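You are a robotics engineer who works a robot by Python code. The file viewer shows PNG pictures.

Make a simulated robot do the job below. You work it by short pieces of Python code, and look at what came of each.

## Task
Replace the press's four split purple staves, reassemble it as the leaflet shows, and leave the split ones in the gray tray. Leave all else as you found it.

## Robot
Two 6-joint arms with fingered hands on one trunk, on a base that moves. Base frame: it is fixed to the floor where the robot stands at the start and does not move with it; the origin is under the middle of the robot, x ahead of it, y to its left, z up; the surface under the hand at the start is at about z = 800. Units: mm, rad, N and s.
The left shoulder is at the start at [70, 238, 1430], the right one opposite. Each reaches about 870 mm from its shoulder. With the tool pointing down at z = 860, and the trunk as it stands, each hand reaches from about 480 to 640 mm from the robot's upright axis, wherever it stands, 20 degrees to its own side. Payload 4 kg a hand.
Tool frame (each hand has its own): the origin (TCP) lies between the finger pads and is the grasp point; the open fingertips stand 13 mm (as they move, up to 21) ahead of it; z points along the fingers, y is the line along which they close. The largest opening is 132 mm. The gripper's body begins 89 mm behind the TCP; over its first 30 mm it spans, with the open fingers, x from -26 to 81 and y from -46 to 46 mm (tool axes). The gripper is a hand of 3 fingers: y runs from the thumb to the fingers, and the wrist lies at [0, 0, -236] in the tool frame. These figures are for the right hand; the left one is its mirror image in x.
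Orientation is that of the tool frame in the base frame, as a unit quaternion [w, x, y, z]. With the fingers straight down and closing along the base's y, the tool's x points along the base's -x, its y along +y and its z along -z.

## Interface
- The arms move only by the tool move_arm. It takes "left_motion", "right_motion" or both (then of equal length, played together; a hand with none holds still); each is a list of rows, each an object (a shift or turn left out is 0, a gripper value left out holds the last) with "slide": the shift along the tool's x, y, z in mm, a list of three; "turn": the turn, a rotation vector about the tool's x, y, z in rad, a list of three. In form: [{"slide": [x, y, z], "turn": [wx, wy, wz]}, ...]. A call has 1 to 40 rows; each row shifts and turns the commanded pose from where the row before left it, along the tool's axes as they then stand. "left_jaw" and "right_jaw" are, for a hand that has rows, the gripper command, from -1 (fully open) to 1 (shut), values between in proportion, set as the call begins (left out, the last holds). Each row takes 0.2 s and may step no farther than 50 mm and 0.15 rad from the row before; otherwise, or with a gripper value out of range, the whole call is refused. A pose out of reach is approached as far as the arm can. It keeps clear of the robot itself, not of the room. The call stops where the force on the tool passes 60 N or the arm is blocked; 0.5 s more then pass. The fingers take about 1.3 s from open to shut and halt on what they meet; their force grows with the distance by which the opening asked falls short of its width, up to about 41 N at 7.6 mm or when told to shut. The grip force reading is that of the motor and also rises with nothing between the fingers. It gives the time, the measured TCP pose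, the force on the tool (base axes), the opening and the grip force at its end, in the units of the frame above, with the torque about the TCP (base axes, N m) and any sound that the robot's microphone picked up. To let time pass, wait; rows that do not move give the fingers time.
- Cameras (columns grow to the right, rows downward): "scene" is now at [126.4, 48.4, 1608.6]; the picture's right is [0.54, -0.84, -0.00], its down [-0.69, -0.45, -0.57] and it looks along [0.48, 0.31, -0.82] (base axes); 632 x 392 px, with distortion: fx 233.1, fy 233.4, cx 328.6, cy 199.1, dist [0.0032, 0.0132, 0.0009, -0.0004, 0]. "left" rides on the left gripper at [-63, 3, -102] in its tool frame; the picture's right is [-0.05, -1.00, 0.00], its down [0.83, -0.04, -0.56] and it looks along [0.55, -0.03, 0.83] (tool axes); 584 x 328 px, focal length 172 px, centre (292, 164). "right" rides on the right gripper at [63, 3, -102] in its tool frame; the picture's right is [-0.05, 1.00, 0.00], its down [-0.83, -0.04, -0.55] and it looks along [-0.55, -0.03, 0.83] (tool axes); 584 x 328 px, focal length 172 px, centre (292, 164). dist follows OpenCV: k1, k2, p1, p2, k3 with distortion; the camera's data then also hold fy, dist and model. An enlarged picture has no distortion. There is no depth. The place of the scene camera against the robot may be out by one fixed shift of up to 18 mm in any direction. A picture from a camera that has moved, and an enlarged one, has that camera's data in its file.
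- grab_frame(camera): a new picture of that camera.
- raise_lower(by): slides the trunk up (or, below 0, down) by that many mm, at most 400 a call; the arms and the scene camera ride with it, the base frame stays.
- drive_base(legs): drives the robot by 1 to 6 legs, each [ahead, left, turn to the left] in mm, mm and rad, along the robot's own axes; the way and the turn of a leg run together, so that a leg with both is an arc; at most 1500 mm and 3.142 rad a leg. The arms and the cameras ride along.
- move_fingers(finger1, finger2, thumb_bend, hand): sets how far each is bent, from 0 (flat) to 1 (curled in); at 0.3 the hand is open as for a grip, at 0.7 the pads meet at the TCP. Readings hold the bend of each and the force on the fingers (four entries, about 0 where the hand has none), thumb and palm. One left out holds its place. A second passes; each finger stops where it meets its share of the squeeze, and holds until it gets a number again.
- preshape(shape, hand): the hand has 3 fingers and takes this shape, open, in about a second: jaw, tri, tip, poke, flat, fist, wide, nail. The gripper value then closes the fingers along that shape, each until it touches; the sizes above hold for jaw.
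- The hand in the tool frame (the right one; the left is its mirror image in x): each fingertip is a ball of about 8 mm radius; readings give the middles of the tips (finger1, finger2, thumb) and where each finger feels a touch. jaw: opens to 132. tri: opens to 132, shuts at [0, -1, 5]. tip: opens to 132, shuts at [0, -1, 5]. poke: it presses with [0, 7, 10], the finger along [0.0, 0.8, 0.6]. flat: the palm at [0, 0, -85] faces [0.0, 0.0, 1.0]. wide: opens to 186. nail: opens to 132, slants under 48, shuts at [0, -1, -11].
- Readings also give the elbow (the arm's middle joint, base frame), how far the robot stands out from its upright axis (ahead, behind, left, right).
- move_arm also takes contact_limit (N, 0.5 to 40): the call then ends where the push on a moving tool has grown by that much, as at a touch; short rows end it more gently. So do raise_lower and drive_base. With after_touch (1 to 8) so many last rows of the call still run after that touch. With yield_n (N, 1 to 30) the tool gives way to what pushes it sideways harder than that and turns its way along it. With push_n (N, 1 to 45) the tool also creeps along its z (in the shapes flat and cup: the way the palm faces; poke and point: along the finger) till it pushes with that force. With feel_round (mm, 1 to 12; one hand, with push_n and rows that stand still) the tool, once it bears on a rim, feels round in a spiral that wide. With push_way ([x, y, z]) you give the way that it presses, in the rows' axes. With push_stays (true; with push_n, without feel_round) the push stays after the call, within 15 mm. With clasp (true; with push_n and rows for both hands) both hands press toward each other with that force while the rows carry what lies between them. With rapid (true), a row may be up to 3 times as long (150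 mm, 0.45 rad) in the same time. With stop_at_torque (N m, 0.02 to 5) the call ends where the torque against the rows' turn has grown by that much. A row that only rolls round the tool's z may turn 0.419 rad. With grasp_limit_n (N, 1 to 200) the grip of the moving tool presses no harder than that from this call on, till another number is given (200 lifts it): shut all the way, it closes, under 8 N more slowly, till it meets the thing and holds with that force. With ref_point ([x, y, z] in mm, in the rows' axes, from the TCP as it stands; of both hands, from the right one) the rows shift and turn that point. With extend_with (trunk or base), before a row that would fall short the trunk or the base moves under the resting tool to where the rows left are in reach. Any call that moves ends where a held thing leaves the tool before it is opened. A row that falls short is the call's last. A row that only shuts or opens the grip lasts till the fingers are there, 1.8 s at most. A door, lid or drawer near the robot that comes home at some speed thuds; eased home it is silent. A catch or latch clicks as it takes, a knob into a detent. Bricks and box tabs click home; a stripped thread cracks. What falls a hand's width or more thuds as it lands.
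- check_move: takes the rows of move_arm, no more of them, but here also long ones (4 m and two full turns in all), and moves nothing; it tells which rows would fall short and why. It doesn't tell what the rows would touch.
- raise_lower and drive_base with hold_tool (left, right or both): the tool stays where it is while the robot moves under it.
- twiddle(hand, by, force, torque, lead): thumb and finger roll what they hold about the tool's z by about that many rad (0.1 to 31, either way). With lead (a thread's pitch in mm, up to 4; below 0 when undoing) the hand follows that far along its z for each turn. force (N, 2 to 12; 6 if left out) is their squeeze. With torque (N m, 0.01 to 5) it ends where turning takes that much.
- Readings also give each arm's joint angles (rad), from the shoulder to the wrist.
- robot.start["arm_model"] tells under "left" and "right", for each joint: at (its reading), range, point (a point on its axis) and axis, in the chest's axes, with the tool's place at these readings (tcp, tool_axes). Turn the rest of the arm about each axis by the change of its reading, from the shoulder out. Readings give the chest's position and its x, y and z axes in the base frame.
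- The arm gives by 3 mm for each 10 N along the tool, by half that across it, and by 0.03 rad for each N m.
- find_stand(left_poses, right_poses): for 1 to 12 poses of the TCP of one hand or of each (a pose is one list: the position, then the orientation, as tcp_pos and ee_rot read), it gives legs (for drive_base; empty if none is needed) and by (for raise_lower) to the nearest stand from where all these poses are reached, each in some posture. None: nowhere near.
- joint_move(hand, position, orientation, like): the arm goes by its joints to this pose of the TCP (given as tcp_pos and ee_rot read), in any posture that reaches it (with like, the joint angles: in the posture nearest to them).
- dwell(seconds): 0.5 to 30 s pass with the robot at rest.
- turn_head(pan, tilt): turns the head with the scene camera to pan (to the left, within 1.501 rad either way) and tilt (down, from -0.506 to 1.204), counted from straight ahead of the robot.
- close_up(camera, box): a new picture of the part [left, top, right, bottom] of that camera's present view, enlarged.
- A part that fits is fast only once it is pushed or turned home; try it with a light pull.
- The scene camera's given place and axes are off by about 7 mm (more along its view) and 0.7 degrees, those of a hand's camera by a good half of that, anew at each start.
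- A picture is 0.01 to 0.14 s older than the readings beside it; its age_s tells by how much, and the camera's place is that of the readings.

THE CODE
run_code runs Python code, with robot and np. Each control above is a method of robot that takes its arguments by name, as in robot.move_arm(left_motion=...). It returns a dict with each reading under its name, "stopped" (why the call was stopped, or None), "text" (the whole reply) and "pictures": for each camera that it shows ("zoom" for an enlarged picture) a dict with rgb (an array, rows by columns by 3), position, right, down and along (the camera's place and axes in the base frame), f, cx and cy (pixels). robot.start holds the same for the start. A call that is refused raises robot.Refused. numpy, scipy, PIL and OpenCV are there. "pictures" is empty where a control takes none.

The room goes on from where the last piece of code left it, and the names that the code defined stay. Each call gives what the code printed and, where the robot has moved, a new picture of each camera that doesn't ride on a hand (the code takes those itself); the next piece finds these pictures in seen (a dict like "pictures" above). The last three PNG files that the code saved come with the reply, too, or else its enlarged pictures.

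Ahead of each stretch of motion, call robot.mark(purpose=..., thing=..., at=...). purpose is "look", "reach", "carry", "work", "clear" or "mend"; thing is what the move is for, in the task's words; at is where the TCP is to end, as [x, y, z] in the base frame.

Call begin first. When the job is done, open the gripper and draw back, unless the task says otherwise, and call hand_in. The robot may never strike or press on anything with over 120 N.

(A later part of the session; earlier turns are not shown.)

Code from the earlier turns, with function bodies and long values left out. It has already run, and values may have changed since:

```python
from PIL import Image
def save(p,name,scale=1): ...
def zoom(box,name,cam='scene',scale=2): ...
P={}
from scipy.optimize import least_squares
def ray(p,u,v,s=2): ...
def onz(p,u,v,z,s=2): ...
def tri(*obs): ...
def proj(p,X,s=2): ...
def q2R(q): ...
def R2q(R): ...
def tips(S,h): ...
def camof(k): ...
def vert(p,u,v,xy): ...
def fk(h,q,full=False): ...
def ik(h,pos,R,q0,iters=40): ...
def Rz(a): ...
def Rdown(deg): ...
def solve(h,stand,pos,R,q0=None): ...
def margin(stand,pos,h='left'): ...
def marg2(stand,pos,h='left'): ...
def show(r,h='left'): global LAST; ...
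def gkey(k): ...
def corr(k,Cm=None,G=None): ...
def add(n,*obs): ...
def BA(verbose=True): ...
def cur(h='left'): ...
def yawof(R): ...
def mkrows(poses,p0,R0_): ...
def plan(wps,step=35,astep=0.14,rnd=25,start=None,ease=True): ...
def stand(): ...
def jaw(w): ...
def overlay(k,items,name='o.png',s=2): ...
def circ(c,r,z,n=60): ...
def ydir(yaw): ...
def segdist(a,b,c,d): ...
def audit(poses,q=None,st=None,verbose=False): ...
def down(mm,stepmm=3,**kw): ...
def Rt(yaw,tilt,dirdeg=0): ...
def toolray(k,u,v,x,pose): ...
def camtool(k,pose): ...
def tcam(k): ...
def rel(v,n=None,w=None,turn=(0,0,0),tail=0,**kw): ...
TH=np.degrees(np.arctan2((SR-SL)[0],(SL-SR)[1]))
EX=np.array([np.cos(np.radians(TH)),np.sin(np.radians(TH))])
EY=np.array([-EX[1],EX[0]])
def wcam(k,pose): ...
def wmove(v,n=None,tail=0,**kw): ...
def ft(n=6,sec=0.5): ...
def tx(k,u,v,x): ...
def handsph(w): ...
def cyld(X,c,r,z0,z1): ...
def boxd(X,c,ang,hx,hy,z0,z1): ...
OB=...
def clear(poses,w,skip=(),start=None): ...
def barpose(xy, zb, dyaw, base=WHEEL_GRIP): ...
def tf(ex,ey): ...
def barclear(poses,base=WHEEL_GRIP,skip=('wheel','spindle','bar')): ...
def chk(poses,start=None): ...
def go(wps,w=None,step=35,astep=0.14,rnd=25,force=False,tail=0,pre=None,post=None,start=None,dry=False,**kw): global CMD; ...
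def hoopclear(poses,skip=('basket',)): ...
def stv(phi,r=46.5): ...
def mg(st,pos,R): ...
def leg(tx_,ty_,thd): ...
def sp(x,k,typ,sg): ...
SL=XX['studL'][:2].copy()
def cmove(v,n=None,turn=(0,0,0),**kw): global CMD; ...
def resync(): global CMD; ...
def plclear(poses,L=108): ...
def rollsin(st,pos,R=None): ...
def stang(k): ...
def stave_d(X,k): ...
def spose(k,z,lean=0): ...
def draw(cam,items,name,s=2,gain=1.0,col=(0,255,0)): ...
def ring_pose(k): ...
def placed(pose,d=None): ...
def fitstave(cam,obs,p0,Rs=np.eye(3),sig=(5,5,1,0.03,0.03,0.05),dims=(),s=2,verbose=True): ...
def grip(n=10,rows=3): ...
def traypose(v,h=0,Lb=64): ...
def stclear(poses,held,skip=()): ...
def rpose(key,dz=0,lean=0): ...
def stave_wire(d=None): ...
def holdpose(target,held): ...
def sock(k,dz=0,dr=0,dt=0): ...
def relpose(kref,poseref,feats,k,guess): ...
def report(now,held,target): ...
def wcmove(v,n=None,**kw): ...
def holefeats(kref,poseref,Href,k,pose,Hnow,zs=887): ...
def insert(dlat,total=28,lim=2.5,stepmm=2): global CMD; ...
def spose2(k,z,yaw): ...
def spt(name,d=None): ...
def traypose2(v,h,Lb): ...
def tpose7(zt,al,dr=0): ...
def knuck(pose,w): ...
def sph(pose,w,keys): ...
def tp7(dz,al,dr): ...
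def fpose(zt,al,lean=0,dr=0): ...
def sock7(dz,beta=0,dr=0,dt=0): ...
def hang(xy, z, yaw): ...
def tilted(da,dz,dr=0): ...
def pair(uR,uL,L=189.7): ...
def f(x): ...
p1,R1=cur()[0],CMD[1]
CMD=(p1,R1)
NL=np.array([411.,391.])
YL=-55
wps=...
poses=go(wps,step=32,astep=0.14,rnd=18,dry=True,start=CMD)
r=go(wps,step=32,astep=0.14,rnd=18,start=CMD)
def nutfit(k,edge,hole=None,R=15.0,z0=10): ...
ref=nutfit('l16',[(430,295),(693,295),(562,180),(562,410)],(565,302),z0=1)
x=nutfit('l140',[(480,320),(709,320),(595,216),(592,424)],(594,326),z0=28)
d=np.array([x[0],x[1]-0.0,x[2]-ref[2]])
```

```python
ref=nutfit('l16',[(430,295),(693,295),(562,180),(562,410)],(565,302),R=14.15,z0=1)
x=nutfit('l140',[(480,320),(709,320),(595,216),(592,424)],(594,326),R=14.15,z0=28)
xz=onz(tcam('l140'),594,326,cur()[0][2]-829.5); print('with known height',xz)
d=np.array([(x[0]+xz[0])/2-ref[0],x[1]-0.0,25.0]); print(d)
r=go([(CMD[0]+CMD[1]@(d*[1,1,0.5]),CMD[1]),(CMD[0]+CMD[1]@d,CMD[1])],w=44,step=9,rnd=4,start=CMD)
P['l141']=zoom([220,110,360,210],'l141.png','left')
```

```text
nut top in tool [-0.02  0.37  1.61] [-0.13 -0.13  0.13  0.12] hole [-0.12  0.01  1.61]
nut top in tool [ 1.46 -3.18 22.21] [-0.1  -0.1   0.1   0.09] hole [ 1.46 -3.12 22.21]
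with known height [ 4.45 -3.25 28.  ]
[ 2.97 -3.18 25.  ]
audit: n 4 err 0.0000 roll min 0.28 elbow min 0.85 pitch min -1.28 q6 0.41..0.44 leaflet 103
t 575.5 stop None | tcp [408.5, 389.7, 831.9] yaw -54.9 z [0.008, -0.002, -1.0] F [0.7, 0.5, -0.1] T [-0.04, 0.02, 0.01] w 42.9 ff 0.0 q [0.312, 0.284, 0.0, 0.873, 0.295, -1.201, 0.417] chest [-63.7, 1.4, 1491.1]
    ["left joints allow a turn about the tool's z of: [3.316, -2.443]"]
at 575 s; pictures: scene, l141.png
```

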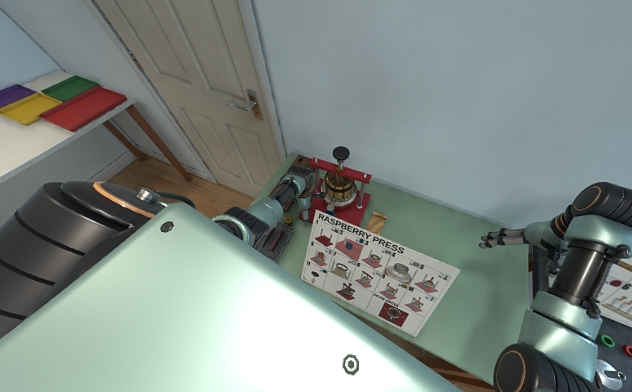

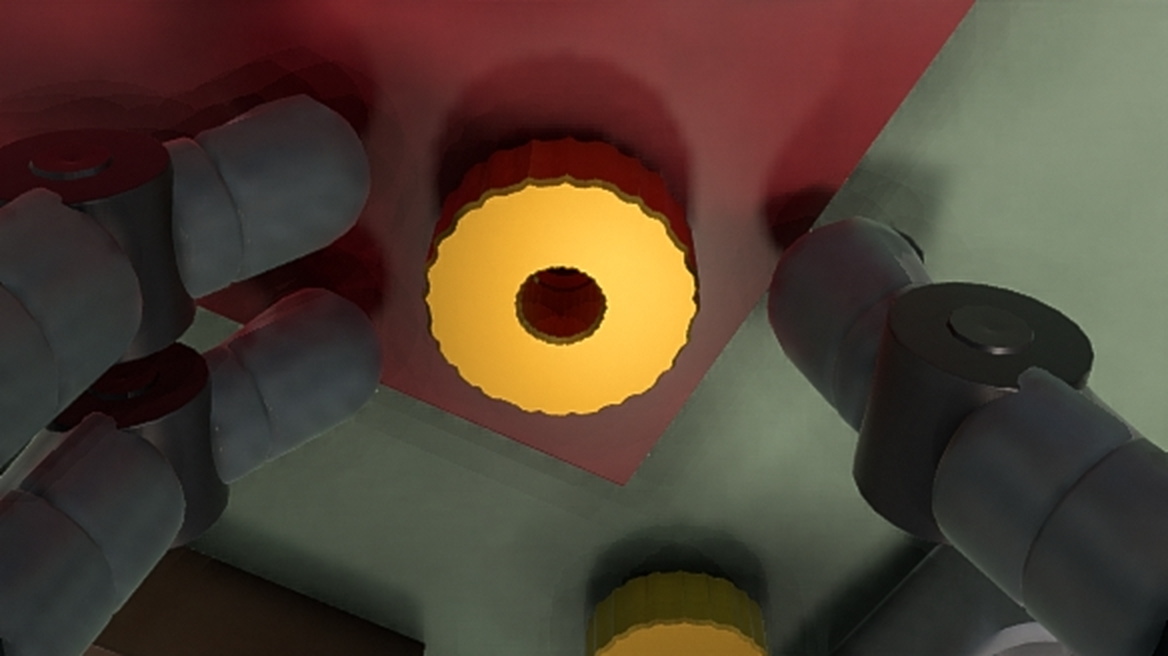

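```python
r=grip(14,rows=3)
OB.pop('nutL',None)
YS=70; RS=Rdown(YS); hov=np.array([*SL,1067.])+17*RS[:,0]
wps=[(CMD[0]+[0,0,45],CMD[1]),([420,392,990],-15),([462,388,1066],35),(hov,RS)]
poses=go(wps,step=30,astep=0.14,rnd=25,dry=True,start=CMD)
clear(poses,[28],start=CMD)
```

```text
t 577.0 stop None | tcp [408.1, 389.7, 831.5] yaw -54.9 z [0.008, -0.002, -1.0] F [0.3, 0.0, 0.2] T [0.04, 0.0, -0.01] w 21.8 ff 9.6 q [0.311, 0.284, 0.0, 0.873, 0.295, -1.201, 0.419] chest [-63.7, 1.5, 1491.1]
    ["left joints allow a turn about the tool's z of: [3.316, -2.443]"]
tips [[-12.0, 18.1, 5.2], [12.7, 17.5, 4.0], [0.1, -20.7, 3.7]] touch [[-8.8, 13.3, 5.0], [9.5, 12.1, 4.4], [-1.1, -13.6, 3.7]] ff [4.3, 5.3, 0.0, 0.0, 9.1, 0.0] mean [0.11, 0.19, 0.13]
audit: n 19 err 0.0001 roll min 0.29 elbow min 0.94 pitch min -1.85 q6 0.43..2.64 leaflet 108
clear: {'st4': (28.5, 0), 'hoop': (26.9, 1), 'wheel': (6.2, 15), 'spindle': (23.3, 15), 'postL': (20.8, 18)}
at 577 s; pictures: scene
```

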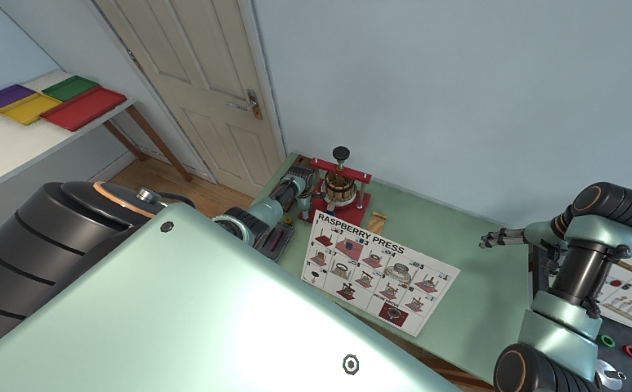

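```python
wps=[(CMD[0]+[0,0,45],CMD[1]),([418,400,990],-12),([462,408,1066],42),(hov,RS)]
poses=go(wps,step=30,astep=0.14,rnd=25,dry=True,start=CMD)
clear(poses,[28],start=CMD)
robot.mark(purpose='carry',thing='left crossbar nut',at=[*map(float,SL),1043.0])
r=go(wps,step=30,astep=0.14,rnd=25,start=CMD); print(r['left_fingertips'],r['left_finger forces'])
P['l142']=zoom([240,85,340,185],'l142.png','left')
```

```text
audit: n 19 err 0.0001 roll min 0.29 elbow min 0.94 pitch min -1.84 q6 0.43..2.64 leaflet 108
clear: {'st4': (28.5, 0), 'hoop': (27.0, 1), 'wheel': (17.6, 16), 'postL': (20.7, 17)}
audit: n 19 err 0.0001 roll min 0.29 elbow min 0.94 pitch min -1.84 q6 0.43..2.64 leaflet 108
t 581.3 stop None | tcp [523.3, 395.3, 1065.9] yaw 70.3 z [0.003, -0.0, -1.0] F [0.2, 0.7, 0.5] T [-0.04, 0.01, 0.0] w 21.8 ff 13.7 q [0.644, 0.332, 0.0, 1.119, 0.271, -1.777, 2.655] chest [-63.2, 1.4, 1491.1]
    ["left joints allow a turn about the tool's z of: [5.585, -0.349]"]
[[-12.7, 16.9, 5.6], [12.7, 17.5, 4.0], [0.1, -20.7, 3.7]] [6.2, 7.2, 0.1, 0.0, 12.7, 0.0]
at 581 s; pictures: scene, l142.png
```

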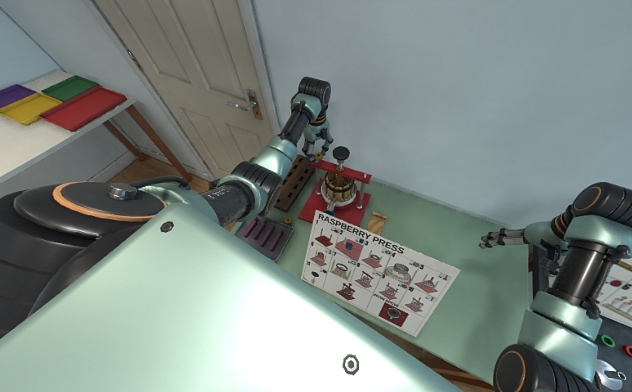

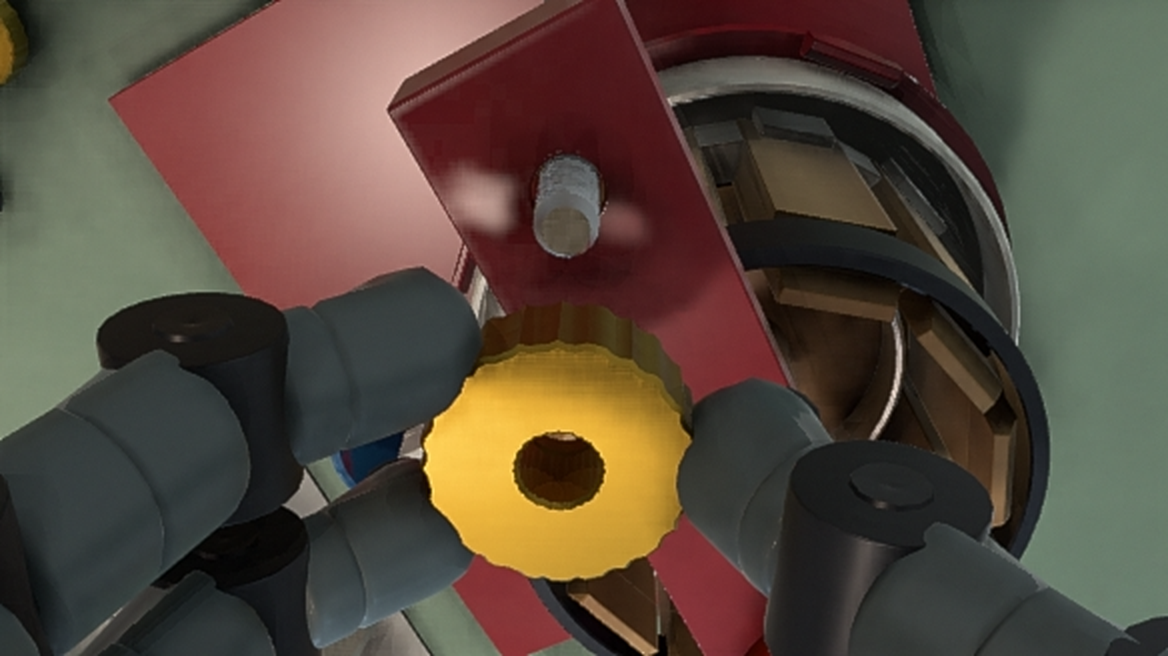

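```python
zt=cur()[0][2]
for R_ in (14.15,14.5):
    x=nutfit('l142',[(424,462),(693,462),(560,342),(557,581)],(559,470),R=R_,z0=1)
for zs in (1038,1039.5): print(zs,onz(tcam('l142'),566,231,zt-zs))
print('hole in the bar',onz(tcam('l142'),569,187,zt-1021))
for zz in (-1,0.5,2): print(zz,onz(tcam('l142'),559,470,zz))
```

```text
nut top in tool [-1.67  0.65 -1.78] [-0.25 -0.25  0.26  0.23] hole [-1.65  0.61 -1.78]
nut top in tool [-0.17  0.67  0.69] [-0.26 -0.26  0.27  0.23] hole [-0.15  0.63  0.69]
1038 [-16.61   1.13  27.9 ]
1039.5 [-17.14   1.12  26.4 ]
hole in the bar [-16.54   1.13  44.9 ]
-1 [-1.17  0.62 -1.  ]
0.5 [-0.26  0.63  0.5 ]
2 [0.65 0.64 2.  ]
at 581 s; pictures: none, as the robot has not moved
```

```python
POSE142=CMD
r=cmove((-16.7,0.5,6.0),n=3)
P['l143']=zoom([240,85,340,185],'l143.png','left')
P['s143']=zoom([305,140,335,170],'s143.png')
```

```text
t 582.8 stop None | tcp [527.4, 411.7, 1059.0] yaw 70.2 z [0.003, -0.0, -1.0] F [-0.3, 0.6, -0.9] T [0.02, -0.02, 0.0] w 21.8 ff 13.7 q [0.668, 0.351, 0.0, 1.047, 0.279, -1.733, 2.623] chest [-63.1, 1.6, 1491.1]
    ["left joints allow a turn about the tool's z of: [5.585, -0.349]"]
at 583 s; pictures: scene, l143.png, s143.png
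```

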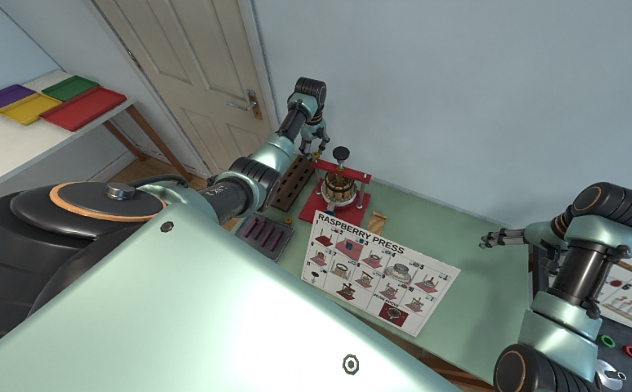

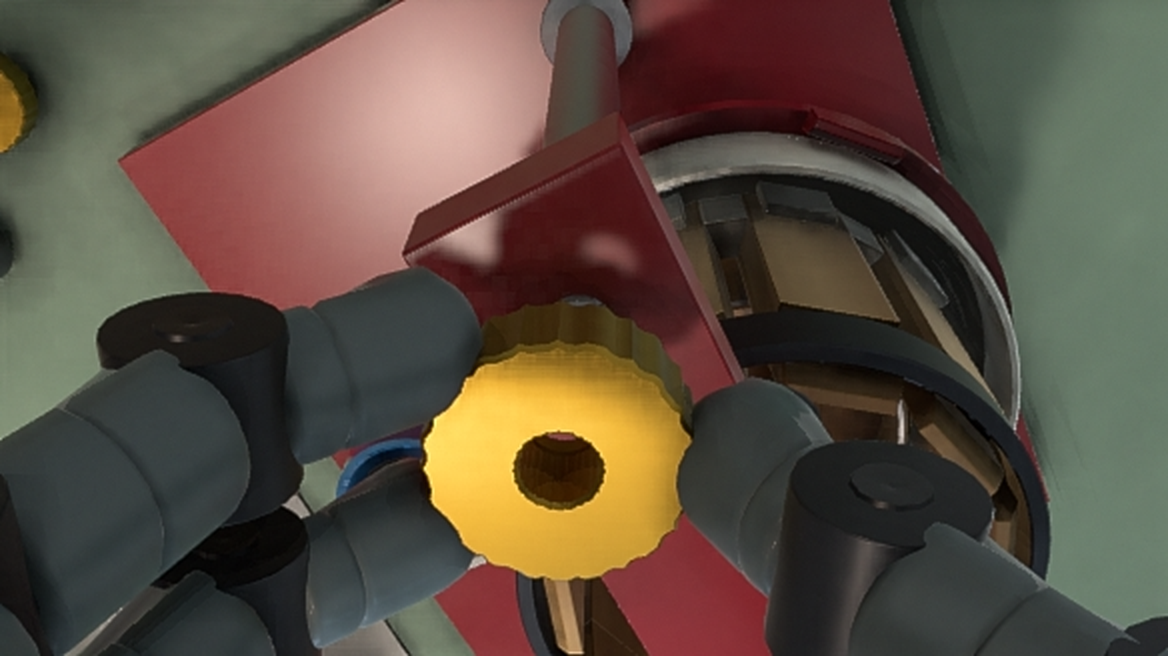

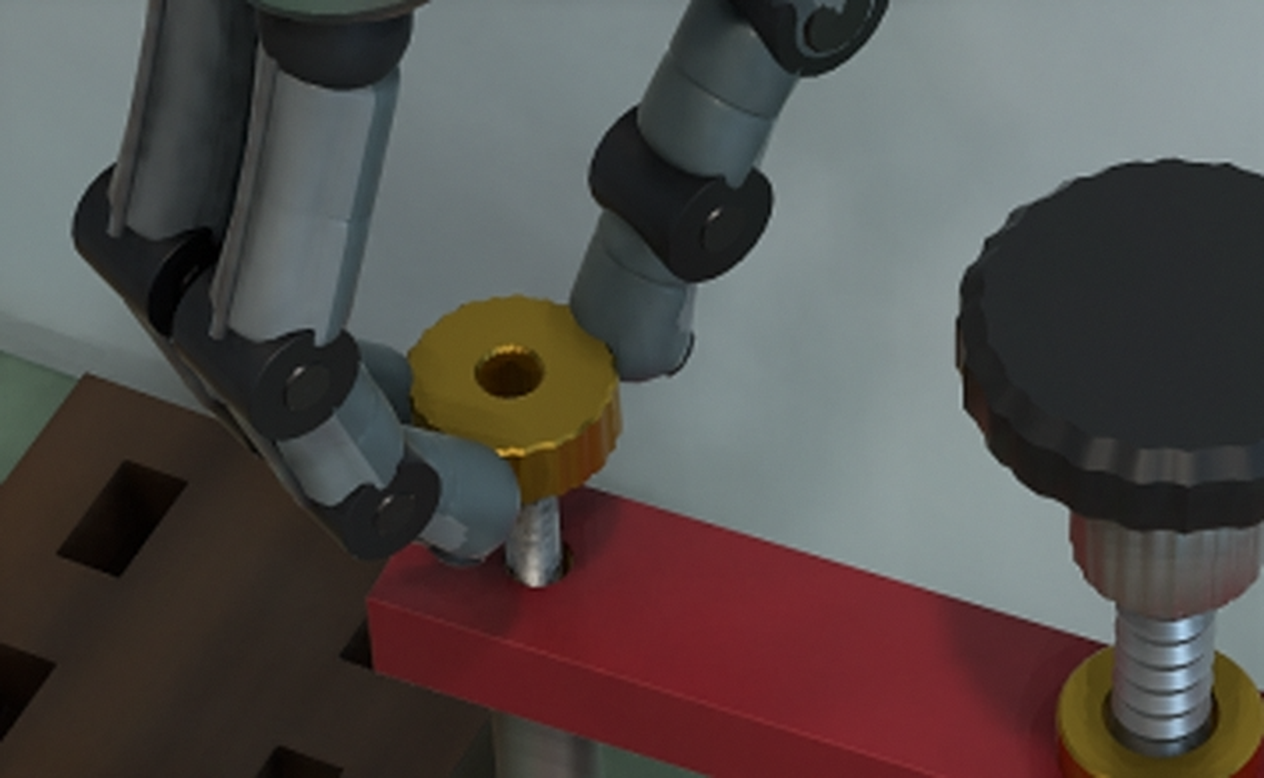

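```python
c0=onz(tcam('l142'),388,108,zt-1021); s0=onz(tcam('l142'),566,231,zt-1038.7)
for dzm in (6.0,6.9,8):
    c1=onz(tcam('l143'),402,256,zt-1021-dzm); print(dzm,'stud now',s0+(c1-c0))
f=[(388,108,1021,402,256),(109,99,814,119,159),(807,33,880,809,106),(901,66,880,903,144)]
p142=(np.array([523.3,395.3,zt]),POSE142[1])
now=relpose('l142',p142,f,'l143',(p142[0]+POSE142[1]@[-16.7,0.5,6],POSE142[1]))
print(now[1].T@(p142[0]+p142[1]@s0-now[0]))
```

```text
6.0 stud now [ 0.18 -0.75 21.2 ]
6.9 stud now [-0.17 -0.9  20.3 ]
8 stud now [-0.59 -1.07 19.2 ]
relpose [-1.32  0.66 -0.68] [-0.23  0.13 -0.1 ] rms 1.7
[-0.08 -0.86 20.52]
at 583 s; pictures: none, as the robot has not moved
```

```python
robot.mark(purpose='work',thing='left crossbar nut',at=[*map(float,SL),1043.0])
z0=cur()[0][2]
rows=[{'slide':[0,-1.2,0.7]},{'slide':[0,0,1.0]}]+[{'slide':[0,0,2.0]}]*11
r=robot.move_arm(left_motion=rows,contact_limit=2.5); show(r); CMD=(cur()[0],CMD[1])
print('went down',z0-cur()[0][2])
P['l144']=zoom([240,85,340,185],'l144.png','left')
P['s144']=zoom([305,140,335,170],'s144.png')
```

```text
t 585.8 stop stopped in row 12 (left hand): the force on the tool changed by as much as was asked; the commanded pose now lies on the row's line, as far along as the tool got | tcp [529.8, 410.4, 1040.9] yaw 70.2 z [0.0, 0.0, -1.0] F [1.9, 0.5, -1.0] T [0.03, 0.01, 0.0] w 21.7 ff 11.7 q [0.667, 0.34, 0.0, 0.995, 0.269, -1.681, 2.613] chest [-62.4, 0.8, 1491.4]
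    ["left joints allow a turn about the tool's z of: [5.585, -0.349]", "stopped in row 12 (left hand): the force on the tool changed by as much as was asked; the commanded pose now lies on the row's line, as far along as the tool got"]
went down 18.09999999999991
at 586 s; pictures: scene, l144.png, s144.png
```

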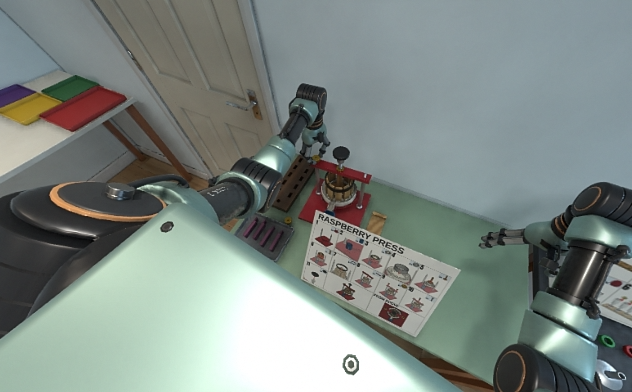

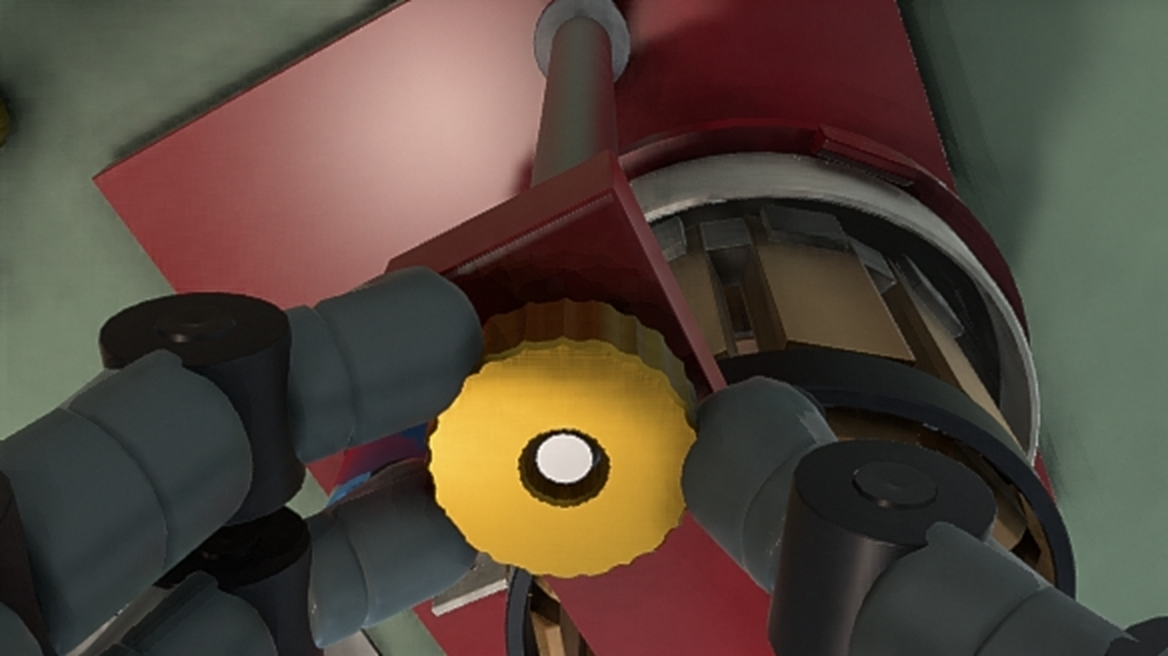

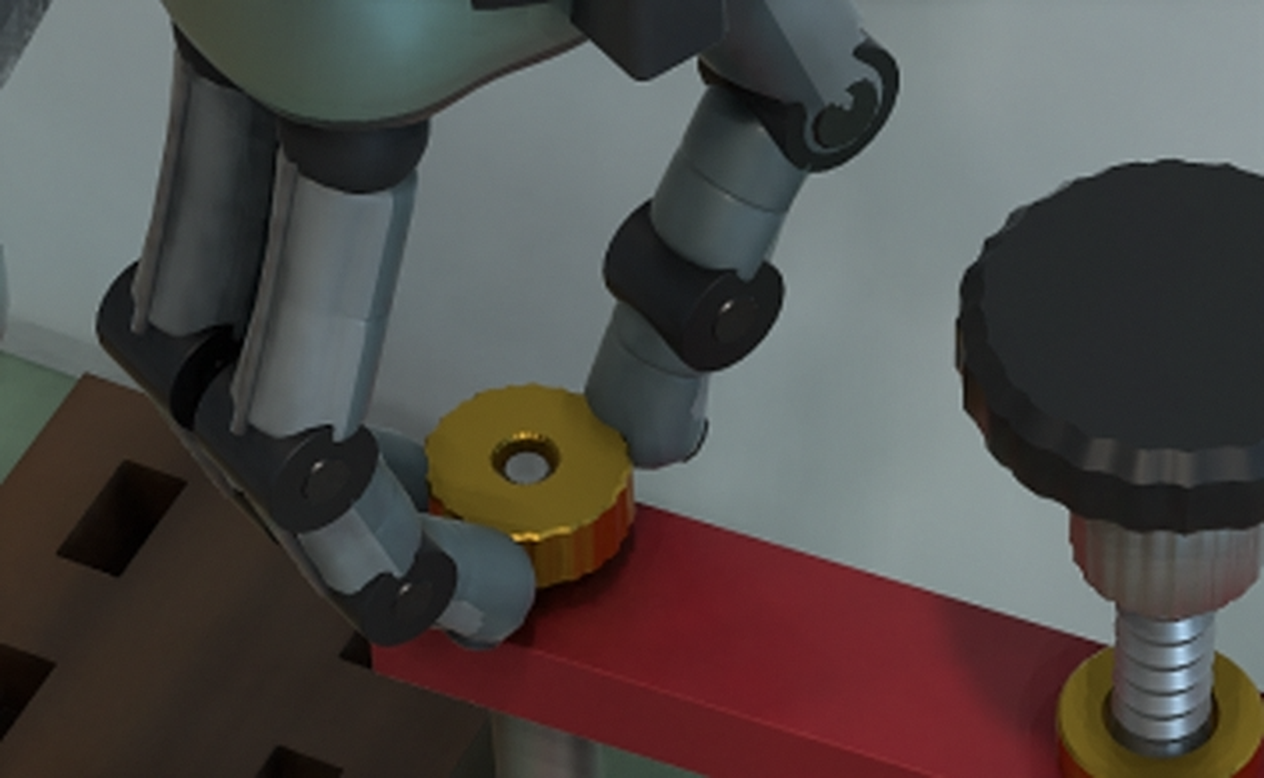

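```python
robot.mark(purpose='work',thing='left crossbar nut',at=[*map(float,SL),1036.0])
r=robot.twiddle(hand='left',by=31,lead=1.25,torque=0.3); show(r); print(r['left_fingertips'])
P['l145']=zoom([220,110,360,210],'l145.png','left')
P['s145']=zoom([305,140,335,170],'s145.png')
```

```text
t 647.5 stop None | tcp [528.5, 411.2, 1039.3] yaw 130.2 z [0.004, -0.006, -1.0] F [0.9, 0.0, -0.3] T [0.0, 0.01, 0.04] w 30.5 ff 0.1 q [0.67, 0.344, 0.0, 0.977, 0.278, -1.667, -2.628] chest [-61.7, 0.9, 1491.3]
    ['fingers rolled: 20.944', 'strokes: 7']
[[-11.9, 23.4, 6.1], [12.2, 23.5, 5.8], [-0.7, -24.7, 4.8]]
at 648 s; pictures: scene, l145.png, s145.png
```

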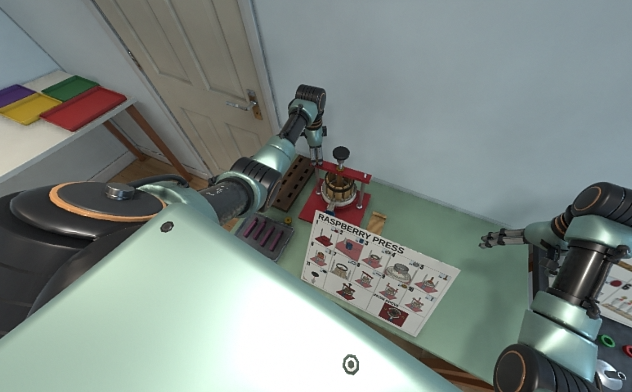

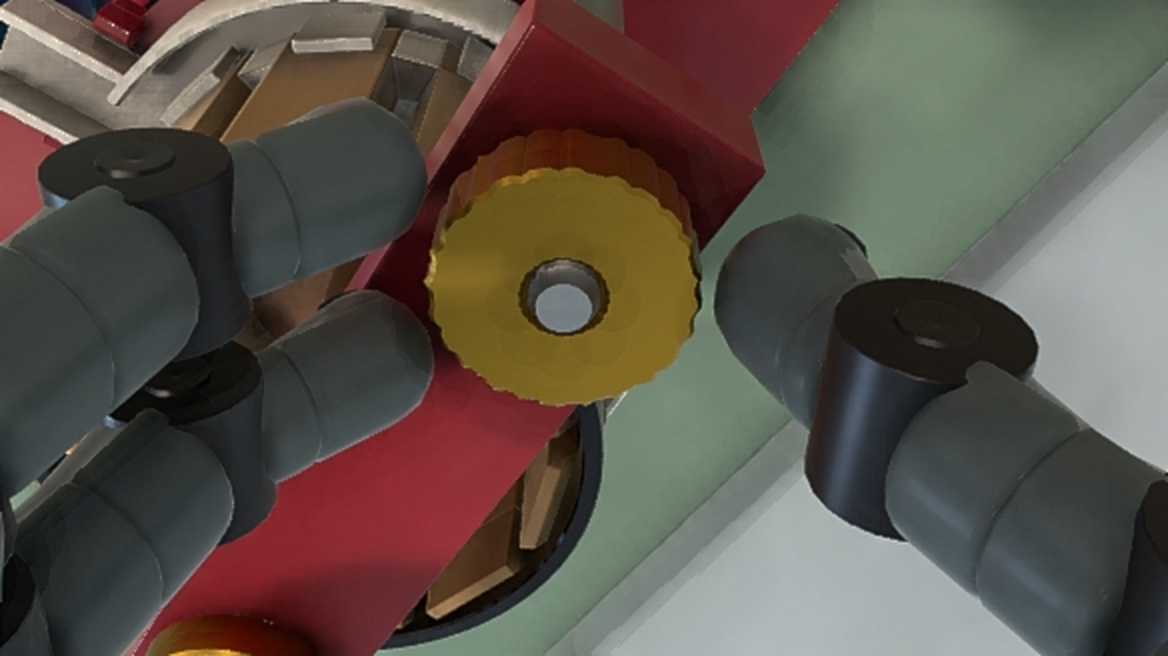

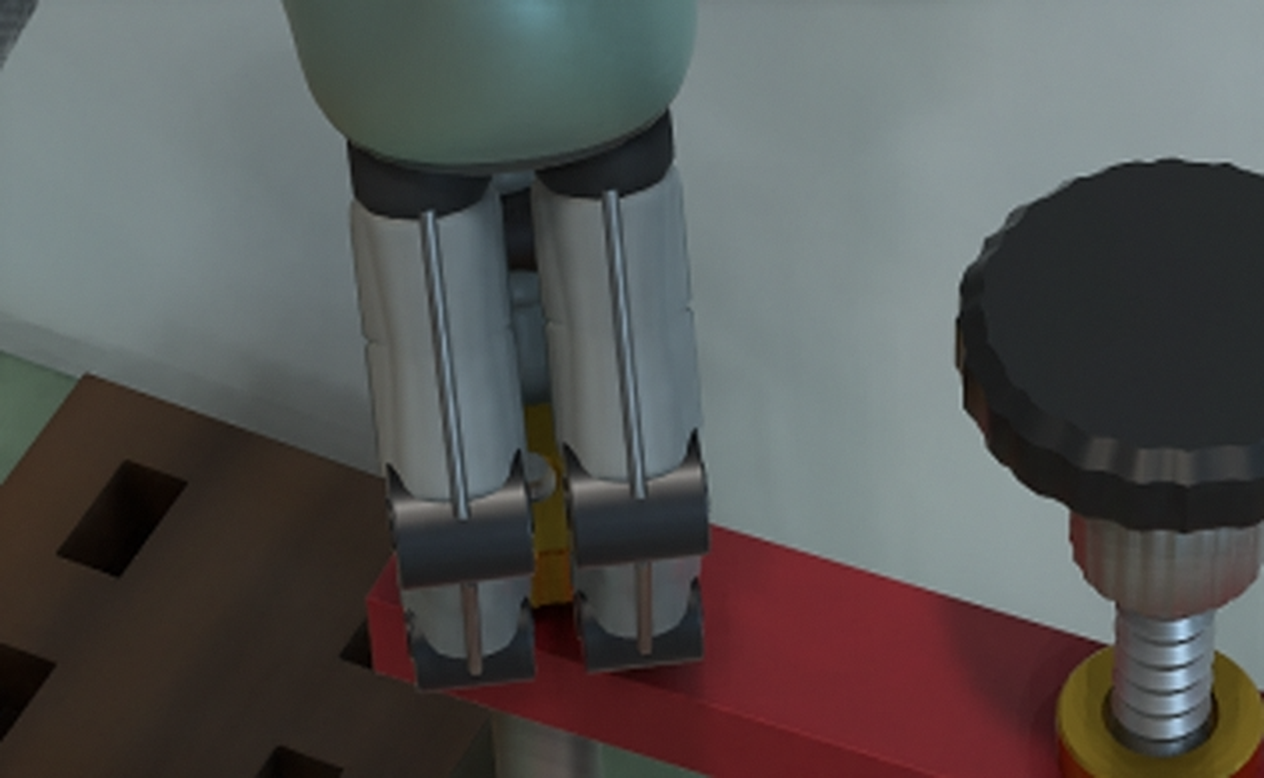

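```python
print(r['text'][-500:])
r=robot.twiddle(hand='left',by=16,lead=1.25,torque=0.3); show(r); print(r['left_fingertips'])
P['l146']=zoom([220,110,360,210],'l146.png','left')
Image.fromarray(np.asarray(P['l7']['rgb']).astype(np.uint8)).resize((1168,656),Image.LANCZOS).save('o.png')
```

```text
.0]
right_fingertips: [[12.6, 73.2, 4.7], [-11.7, 74.2, 4.6], [0.1, -75.0, 3.9]]
right_joint angles: [0.473, 0.0, 0.0, 1.538, -0.002, -2.009, -1.571]
right_elbow: [173.9, -238.2, 1223.9]
trunk travel left (down, up): [-938.0, 2.0]
robot x, y, heading: [-64.7, 0.8, -0.004]
stands out: [653.0, 250.0, 484.0, 323.0]
chest position: [-61.7, 0.9, 1491.3]
chest axes: [[1.0, -0.0013, -0.0031], [0.0013, 1.0, -0.0005], [0.0031, 0.0005, 1.0]]
head pan, tilt: [0.572, 0.967]
fingers rolled: 20.944
strokes: 7
t 741.2 stop it has come off its thread and is still held | tcp [538.5, 408.3, 1034.4] yaw -124.2 z [0.019, -0.001, -1.0] F [0.4, 1.3, 0.8] T [0.0, 0.09, 0.01] w 23.0 ff 40.6 q [0.691, 0.325, 0.0, 0.935, 0.253, -1.63, -0.785] chest [-61.2, 1.3, 1491.3]
    ['heard: pop', 'fingers rolled: 9.303', 'strokes: 10', 'stopped: it has come off its thread and is still held']
[[-12.4, 6.4, 3.6], [11.6, 3.2, 3.1], [-0.2, -32.1, 4.1]]
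at 741 s; pictures: scene, l146.png, o.png
```

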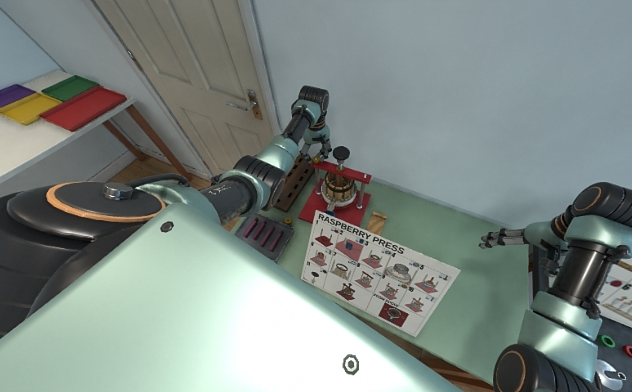

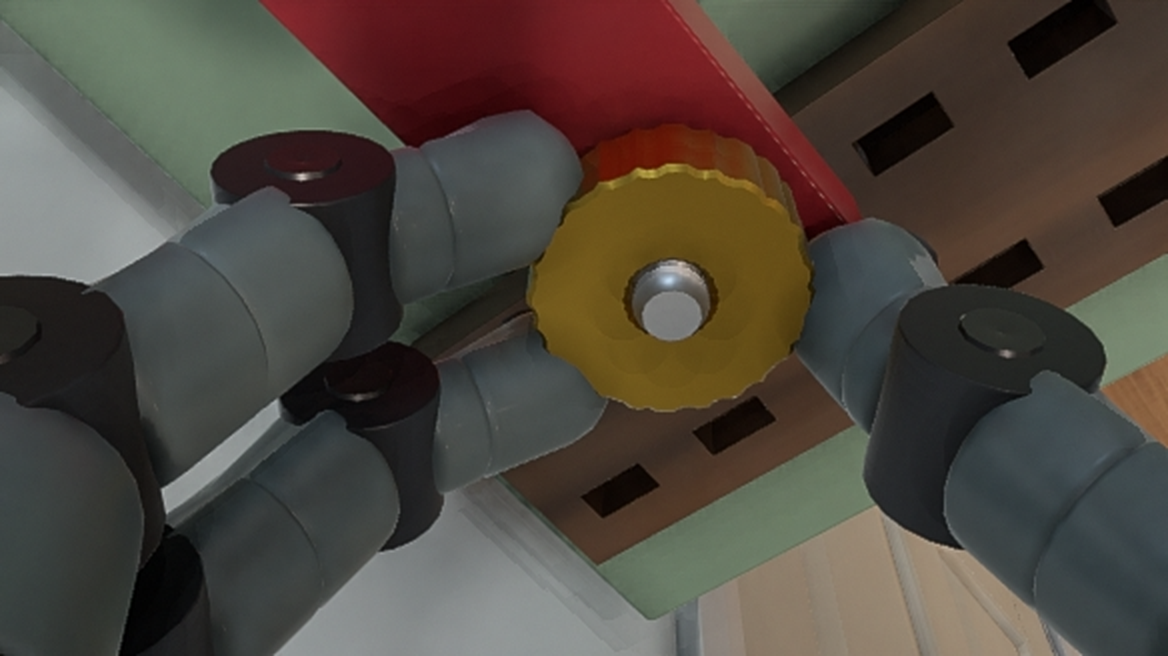

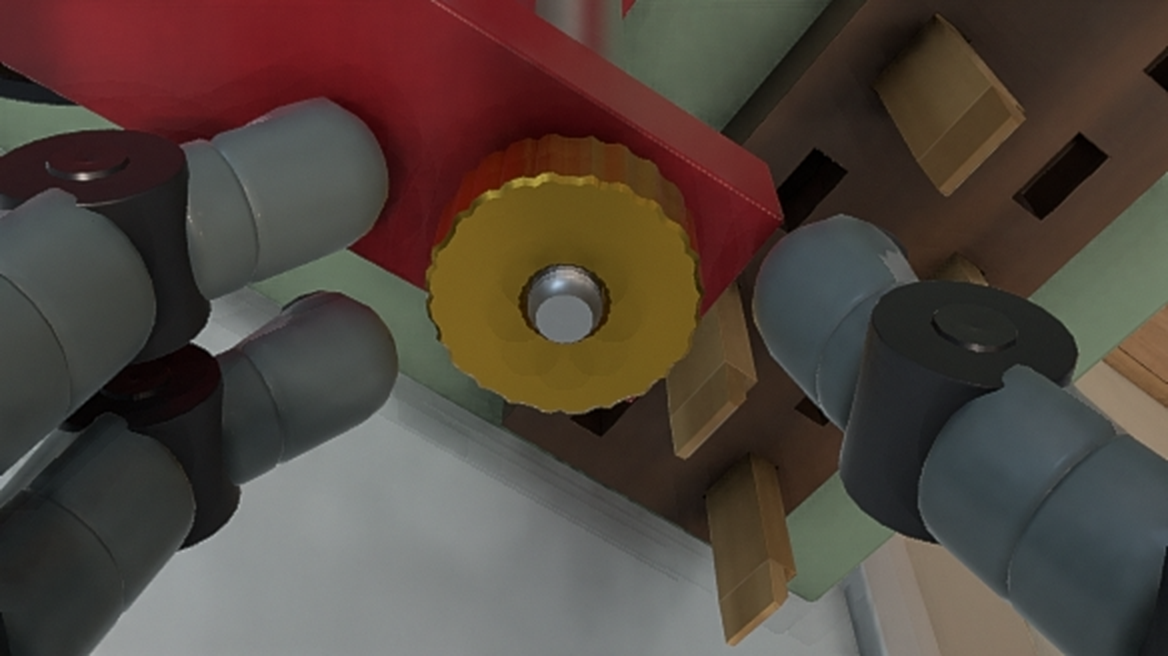

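```python
print(r['text'])
P['s146']=zoom([303,138,337,172],'s146.png')
P['s147']=zoom([295,135,385,215],'s147.png')
P['l147']=zoom([150,40,430,240],'l147.png','left')
```

```text
clock: 741.2
left_tcp_pos: [538.5, 408.3, 1034.4]
left_ee_rot: [0.005, 0.883, 0.468, 0.008]
left_ft_force: [0.4, 1.3, 0.8]
left_ft_torque: [0.0, 0.09, 0.01]
left_grip_width: 23.0
left_finger_force: 40.6
left_shape: tip
left_bend: [0.71, 0.72, 0.56]
left_finger forces: [25.4, 15.9, 0.0, 0.0, 35.8, 0.0]
left_fingertips: [[-12.4, 6.4, 3.6], [11.6, 3.2, 3.1], [-0.2, -32.1, 4.1]]
left_touch: [[-11.1, 3.0, 6.2], [8.0, -1.3, 3.5], [-0.4, -34.2, 12.0]]
left_joint angles: [0.691, 0.325, 0.0, 0.935, 0.253, -1.63, -0.785]
left_elbow: [219.7, 340.5, 1277.9]
right_tcp_pos: [478.1, -237.2, 1089.4]
right_ee_rot: [0.0, 0.001, 1.0, -0.001]
right_ft_force: [-0.1, -1.0, 0.4]
right_ft_torque: [-0.01, 0.01, 0.02]
right_grip_width: 131.9
right_finger_force: 0.0
right_shape: jaw
right_bend: [0.3, 0.3, 0.3]
right_finger forces: [0.0, 0.1, 0.1, 0.1, 0.0, 0.0]
right_fingertips: [[12.6, 73.2, 4.7], [-11.7, 74.2, 4.6], [0.1, -75.0, 3.9]]
right_joint angles: [0.473, 0.0, 0.0, 1.539, -0.002, -2.009, -1.571]
right_elbow: [173.9, -238.2, 1223.9]
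trunk travel left (down, up): [-938.0, 2.0]
robot x, y, heading: [-64.7, 0.8, -0.004]
stands out: [656.0, 250.0, 457.0, 323.0]
chest position: [-61.2, 1.3, 1491.3]
chest axes: [[1.0, -0.0013, -0.0035], [0.0013, 1.0, -0.0009], [0.0035, 0.0009, 1.0]]
head pan, tilt: [0.572, 0.967]
heard: pop
fingers rolled: 9.303
strokes: 10
stopped: it has come off its thread and is still held
at 741 s; pictures: s146.png, s147.png, l147.png
```

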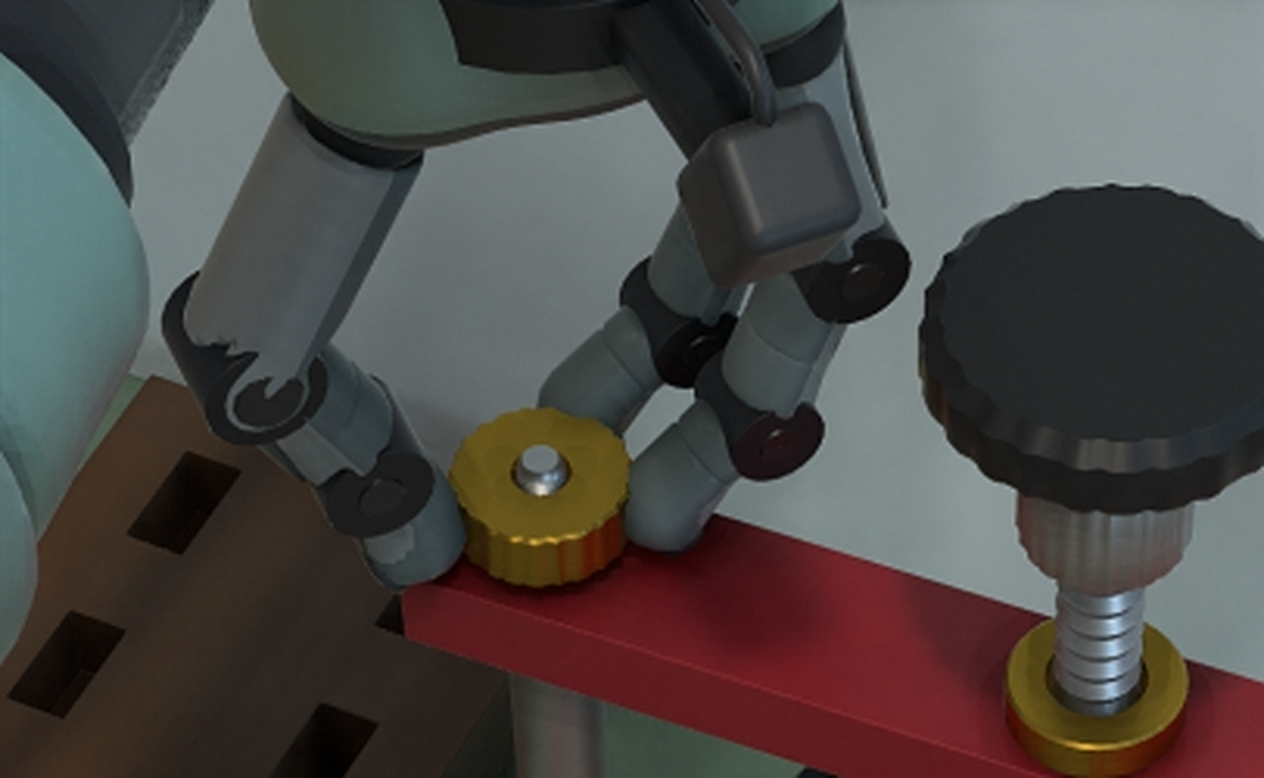

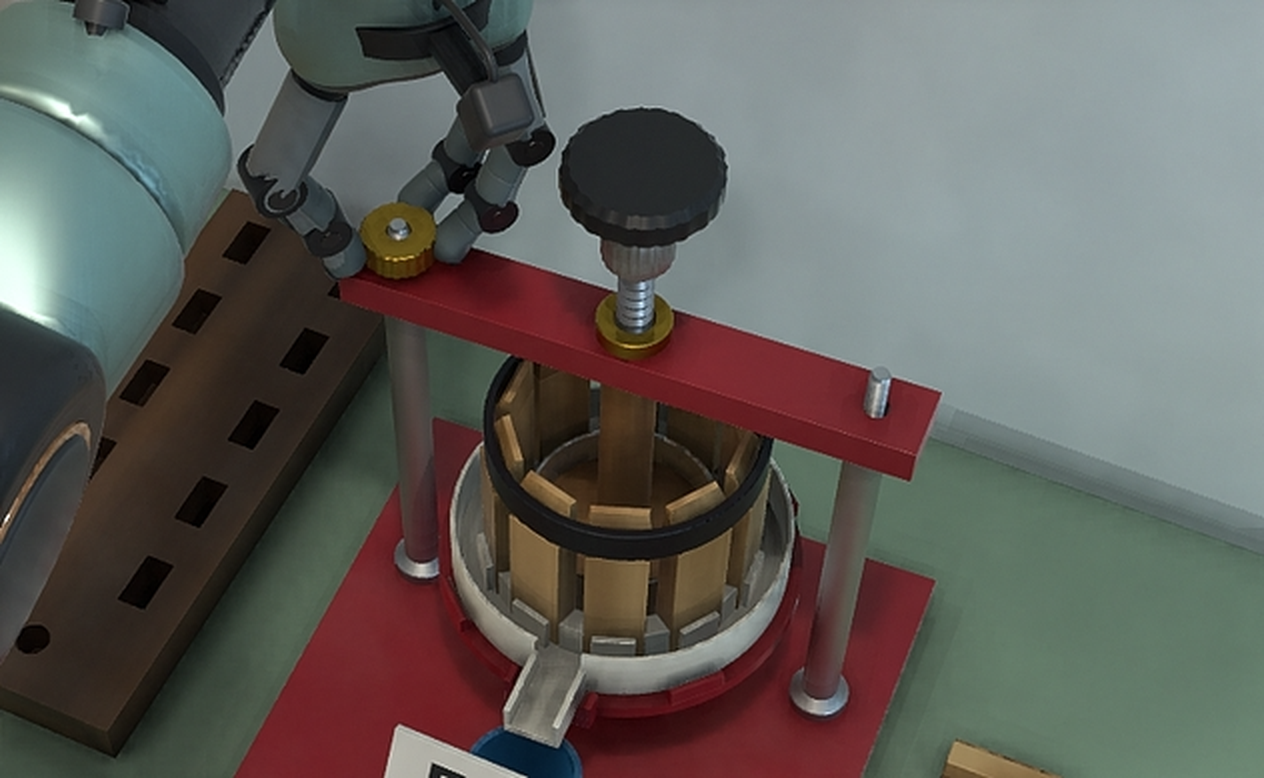

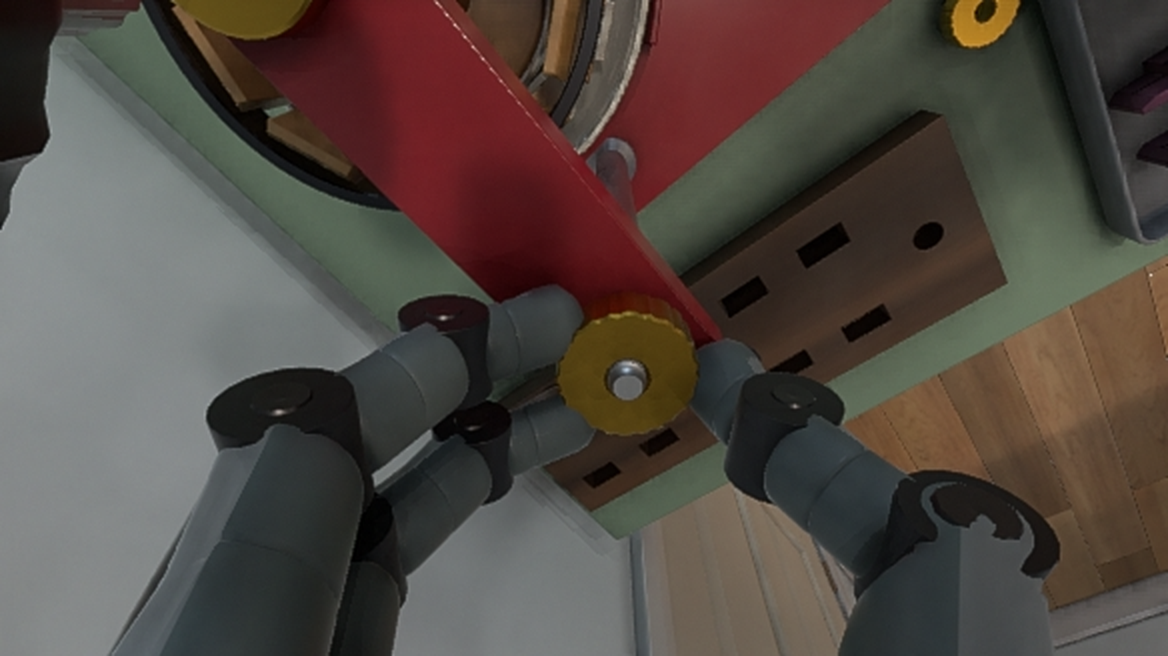

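```python
CMD=cur()
robot.mark(purpose='work',thing='left crossbar nut',at=[float(x) for x in CMD[0]+[0,0,4]])
r=robot.move_arm(left_motion=[{'slide':[0,0,-1.0]}]*6,contact_limit=7); show(r); print(r['left_fingertips'],r['left_touch'],r['left_finger forces'])
r=robot.dwell(seconds=0.6); show(r); print(r.get('left_mean force'))
P['s148']=zoom([303,138,337,172],'s148.png')
P['l148']=zoom([220,110,360,210],'l148.png','left')
```

```text
t 743.1 stop stopped in row 6 (left hand): the force on the tool changed by as much as was asked; the commanded pose now lies on the row's line, as far along as the tool got | tcp [539.3, 408.3, 1036.0] yaw -124.2 z [0.023, -0.001, -1.0] F [1.6, 0.6, -2.1] T [0.0, -0.06, -0.05] w 22.4 ff 14.0 q [0.682, 0.328, 0.0, 0.955, 0.258, -1.635, -0.782] chest [-60.4, 1.2, 1493.1]
    ["left joints allow a turn about the tool's z of: [2.094, -3.665]", "stopped in row 6 (left hand): the force on the tool changed by as much as was asked; the commanded pose now lies on the row's line, as far along as the tool got"]
[[-12.5, 8.7, 4.8], [12.6, 4.3, 3.5], [0.5, -30.7, 3.6]] [[-9.9, 2.8, 5.7], [8.2, 0.1, 3.8], [-1.6, -25.0, 3.7]] [7.5, 5.2, 0.0, 0.0, 10.5, 0.1]
t 743.7 stop None | tcp [539.4, 408.3, 1036.1] yaw -124.2 z [0.021, -0.0, -1.0] F [1.0, 0.0, -2.3] T [0.0, -0.03, -0.03] w 22.4 ff 14.2 q [0.686, 0.328, 0.0, 0.949, 0.257, -1.635, -0.784] chest [-60.6, 1.1, 1493.1]
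[1.61, 0.52, -1.99]
at 744 s; pictures: scene, s148.png, l148.png
```

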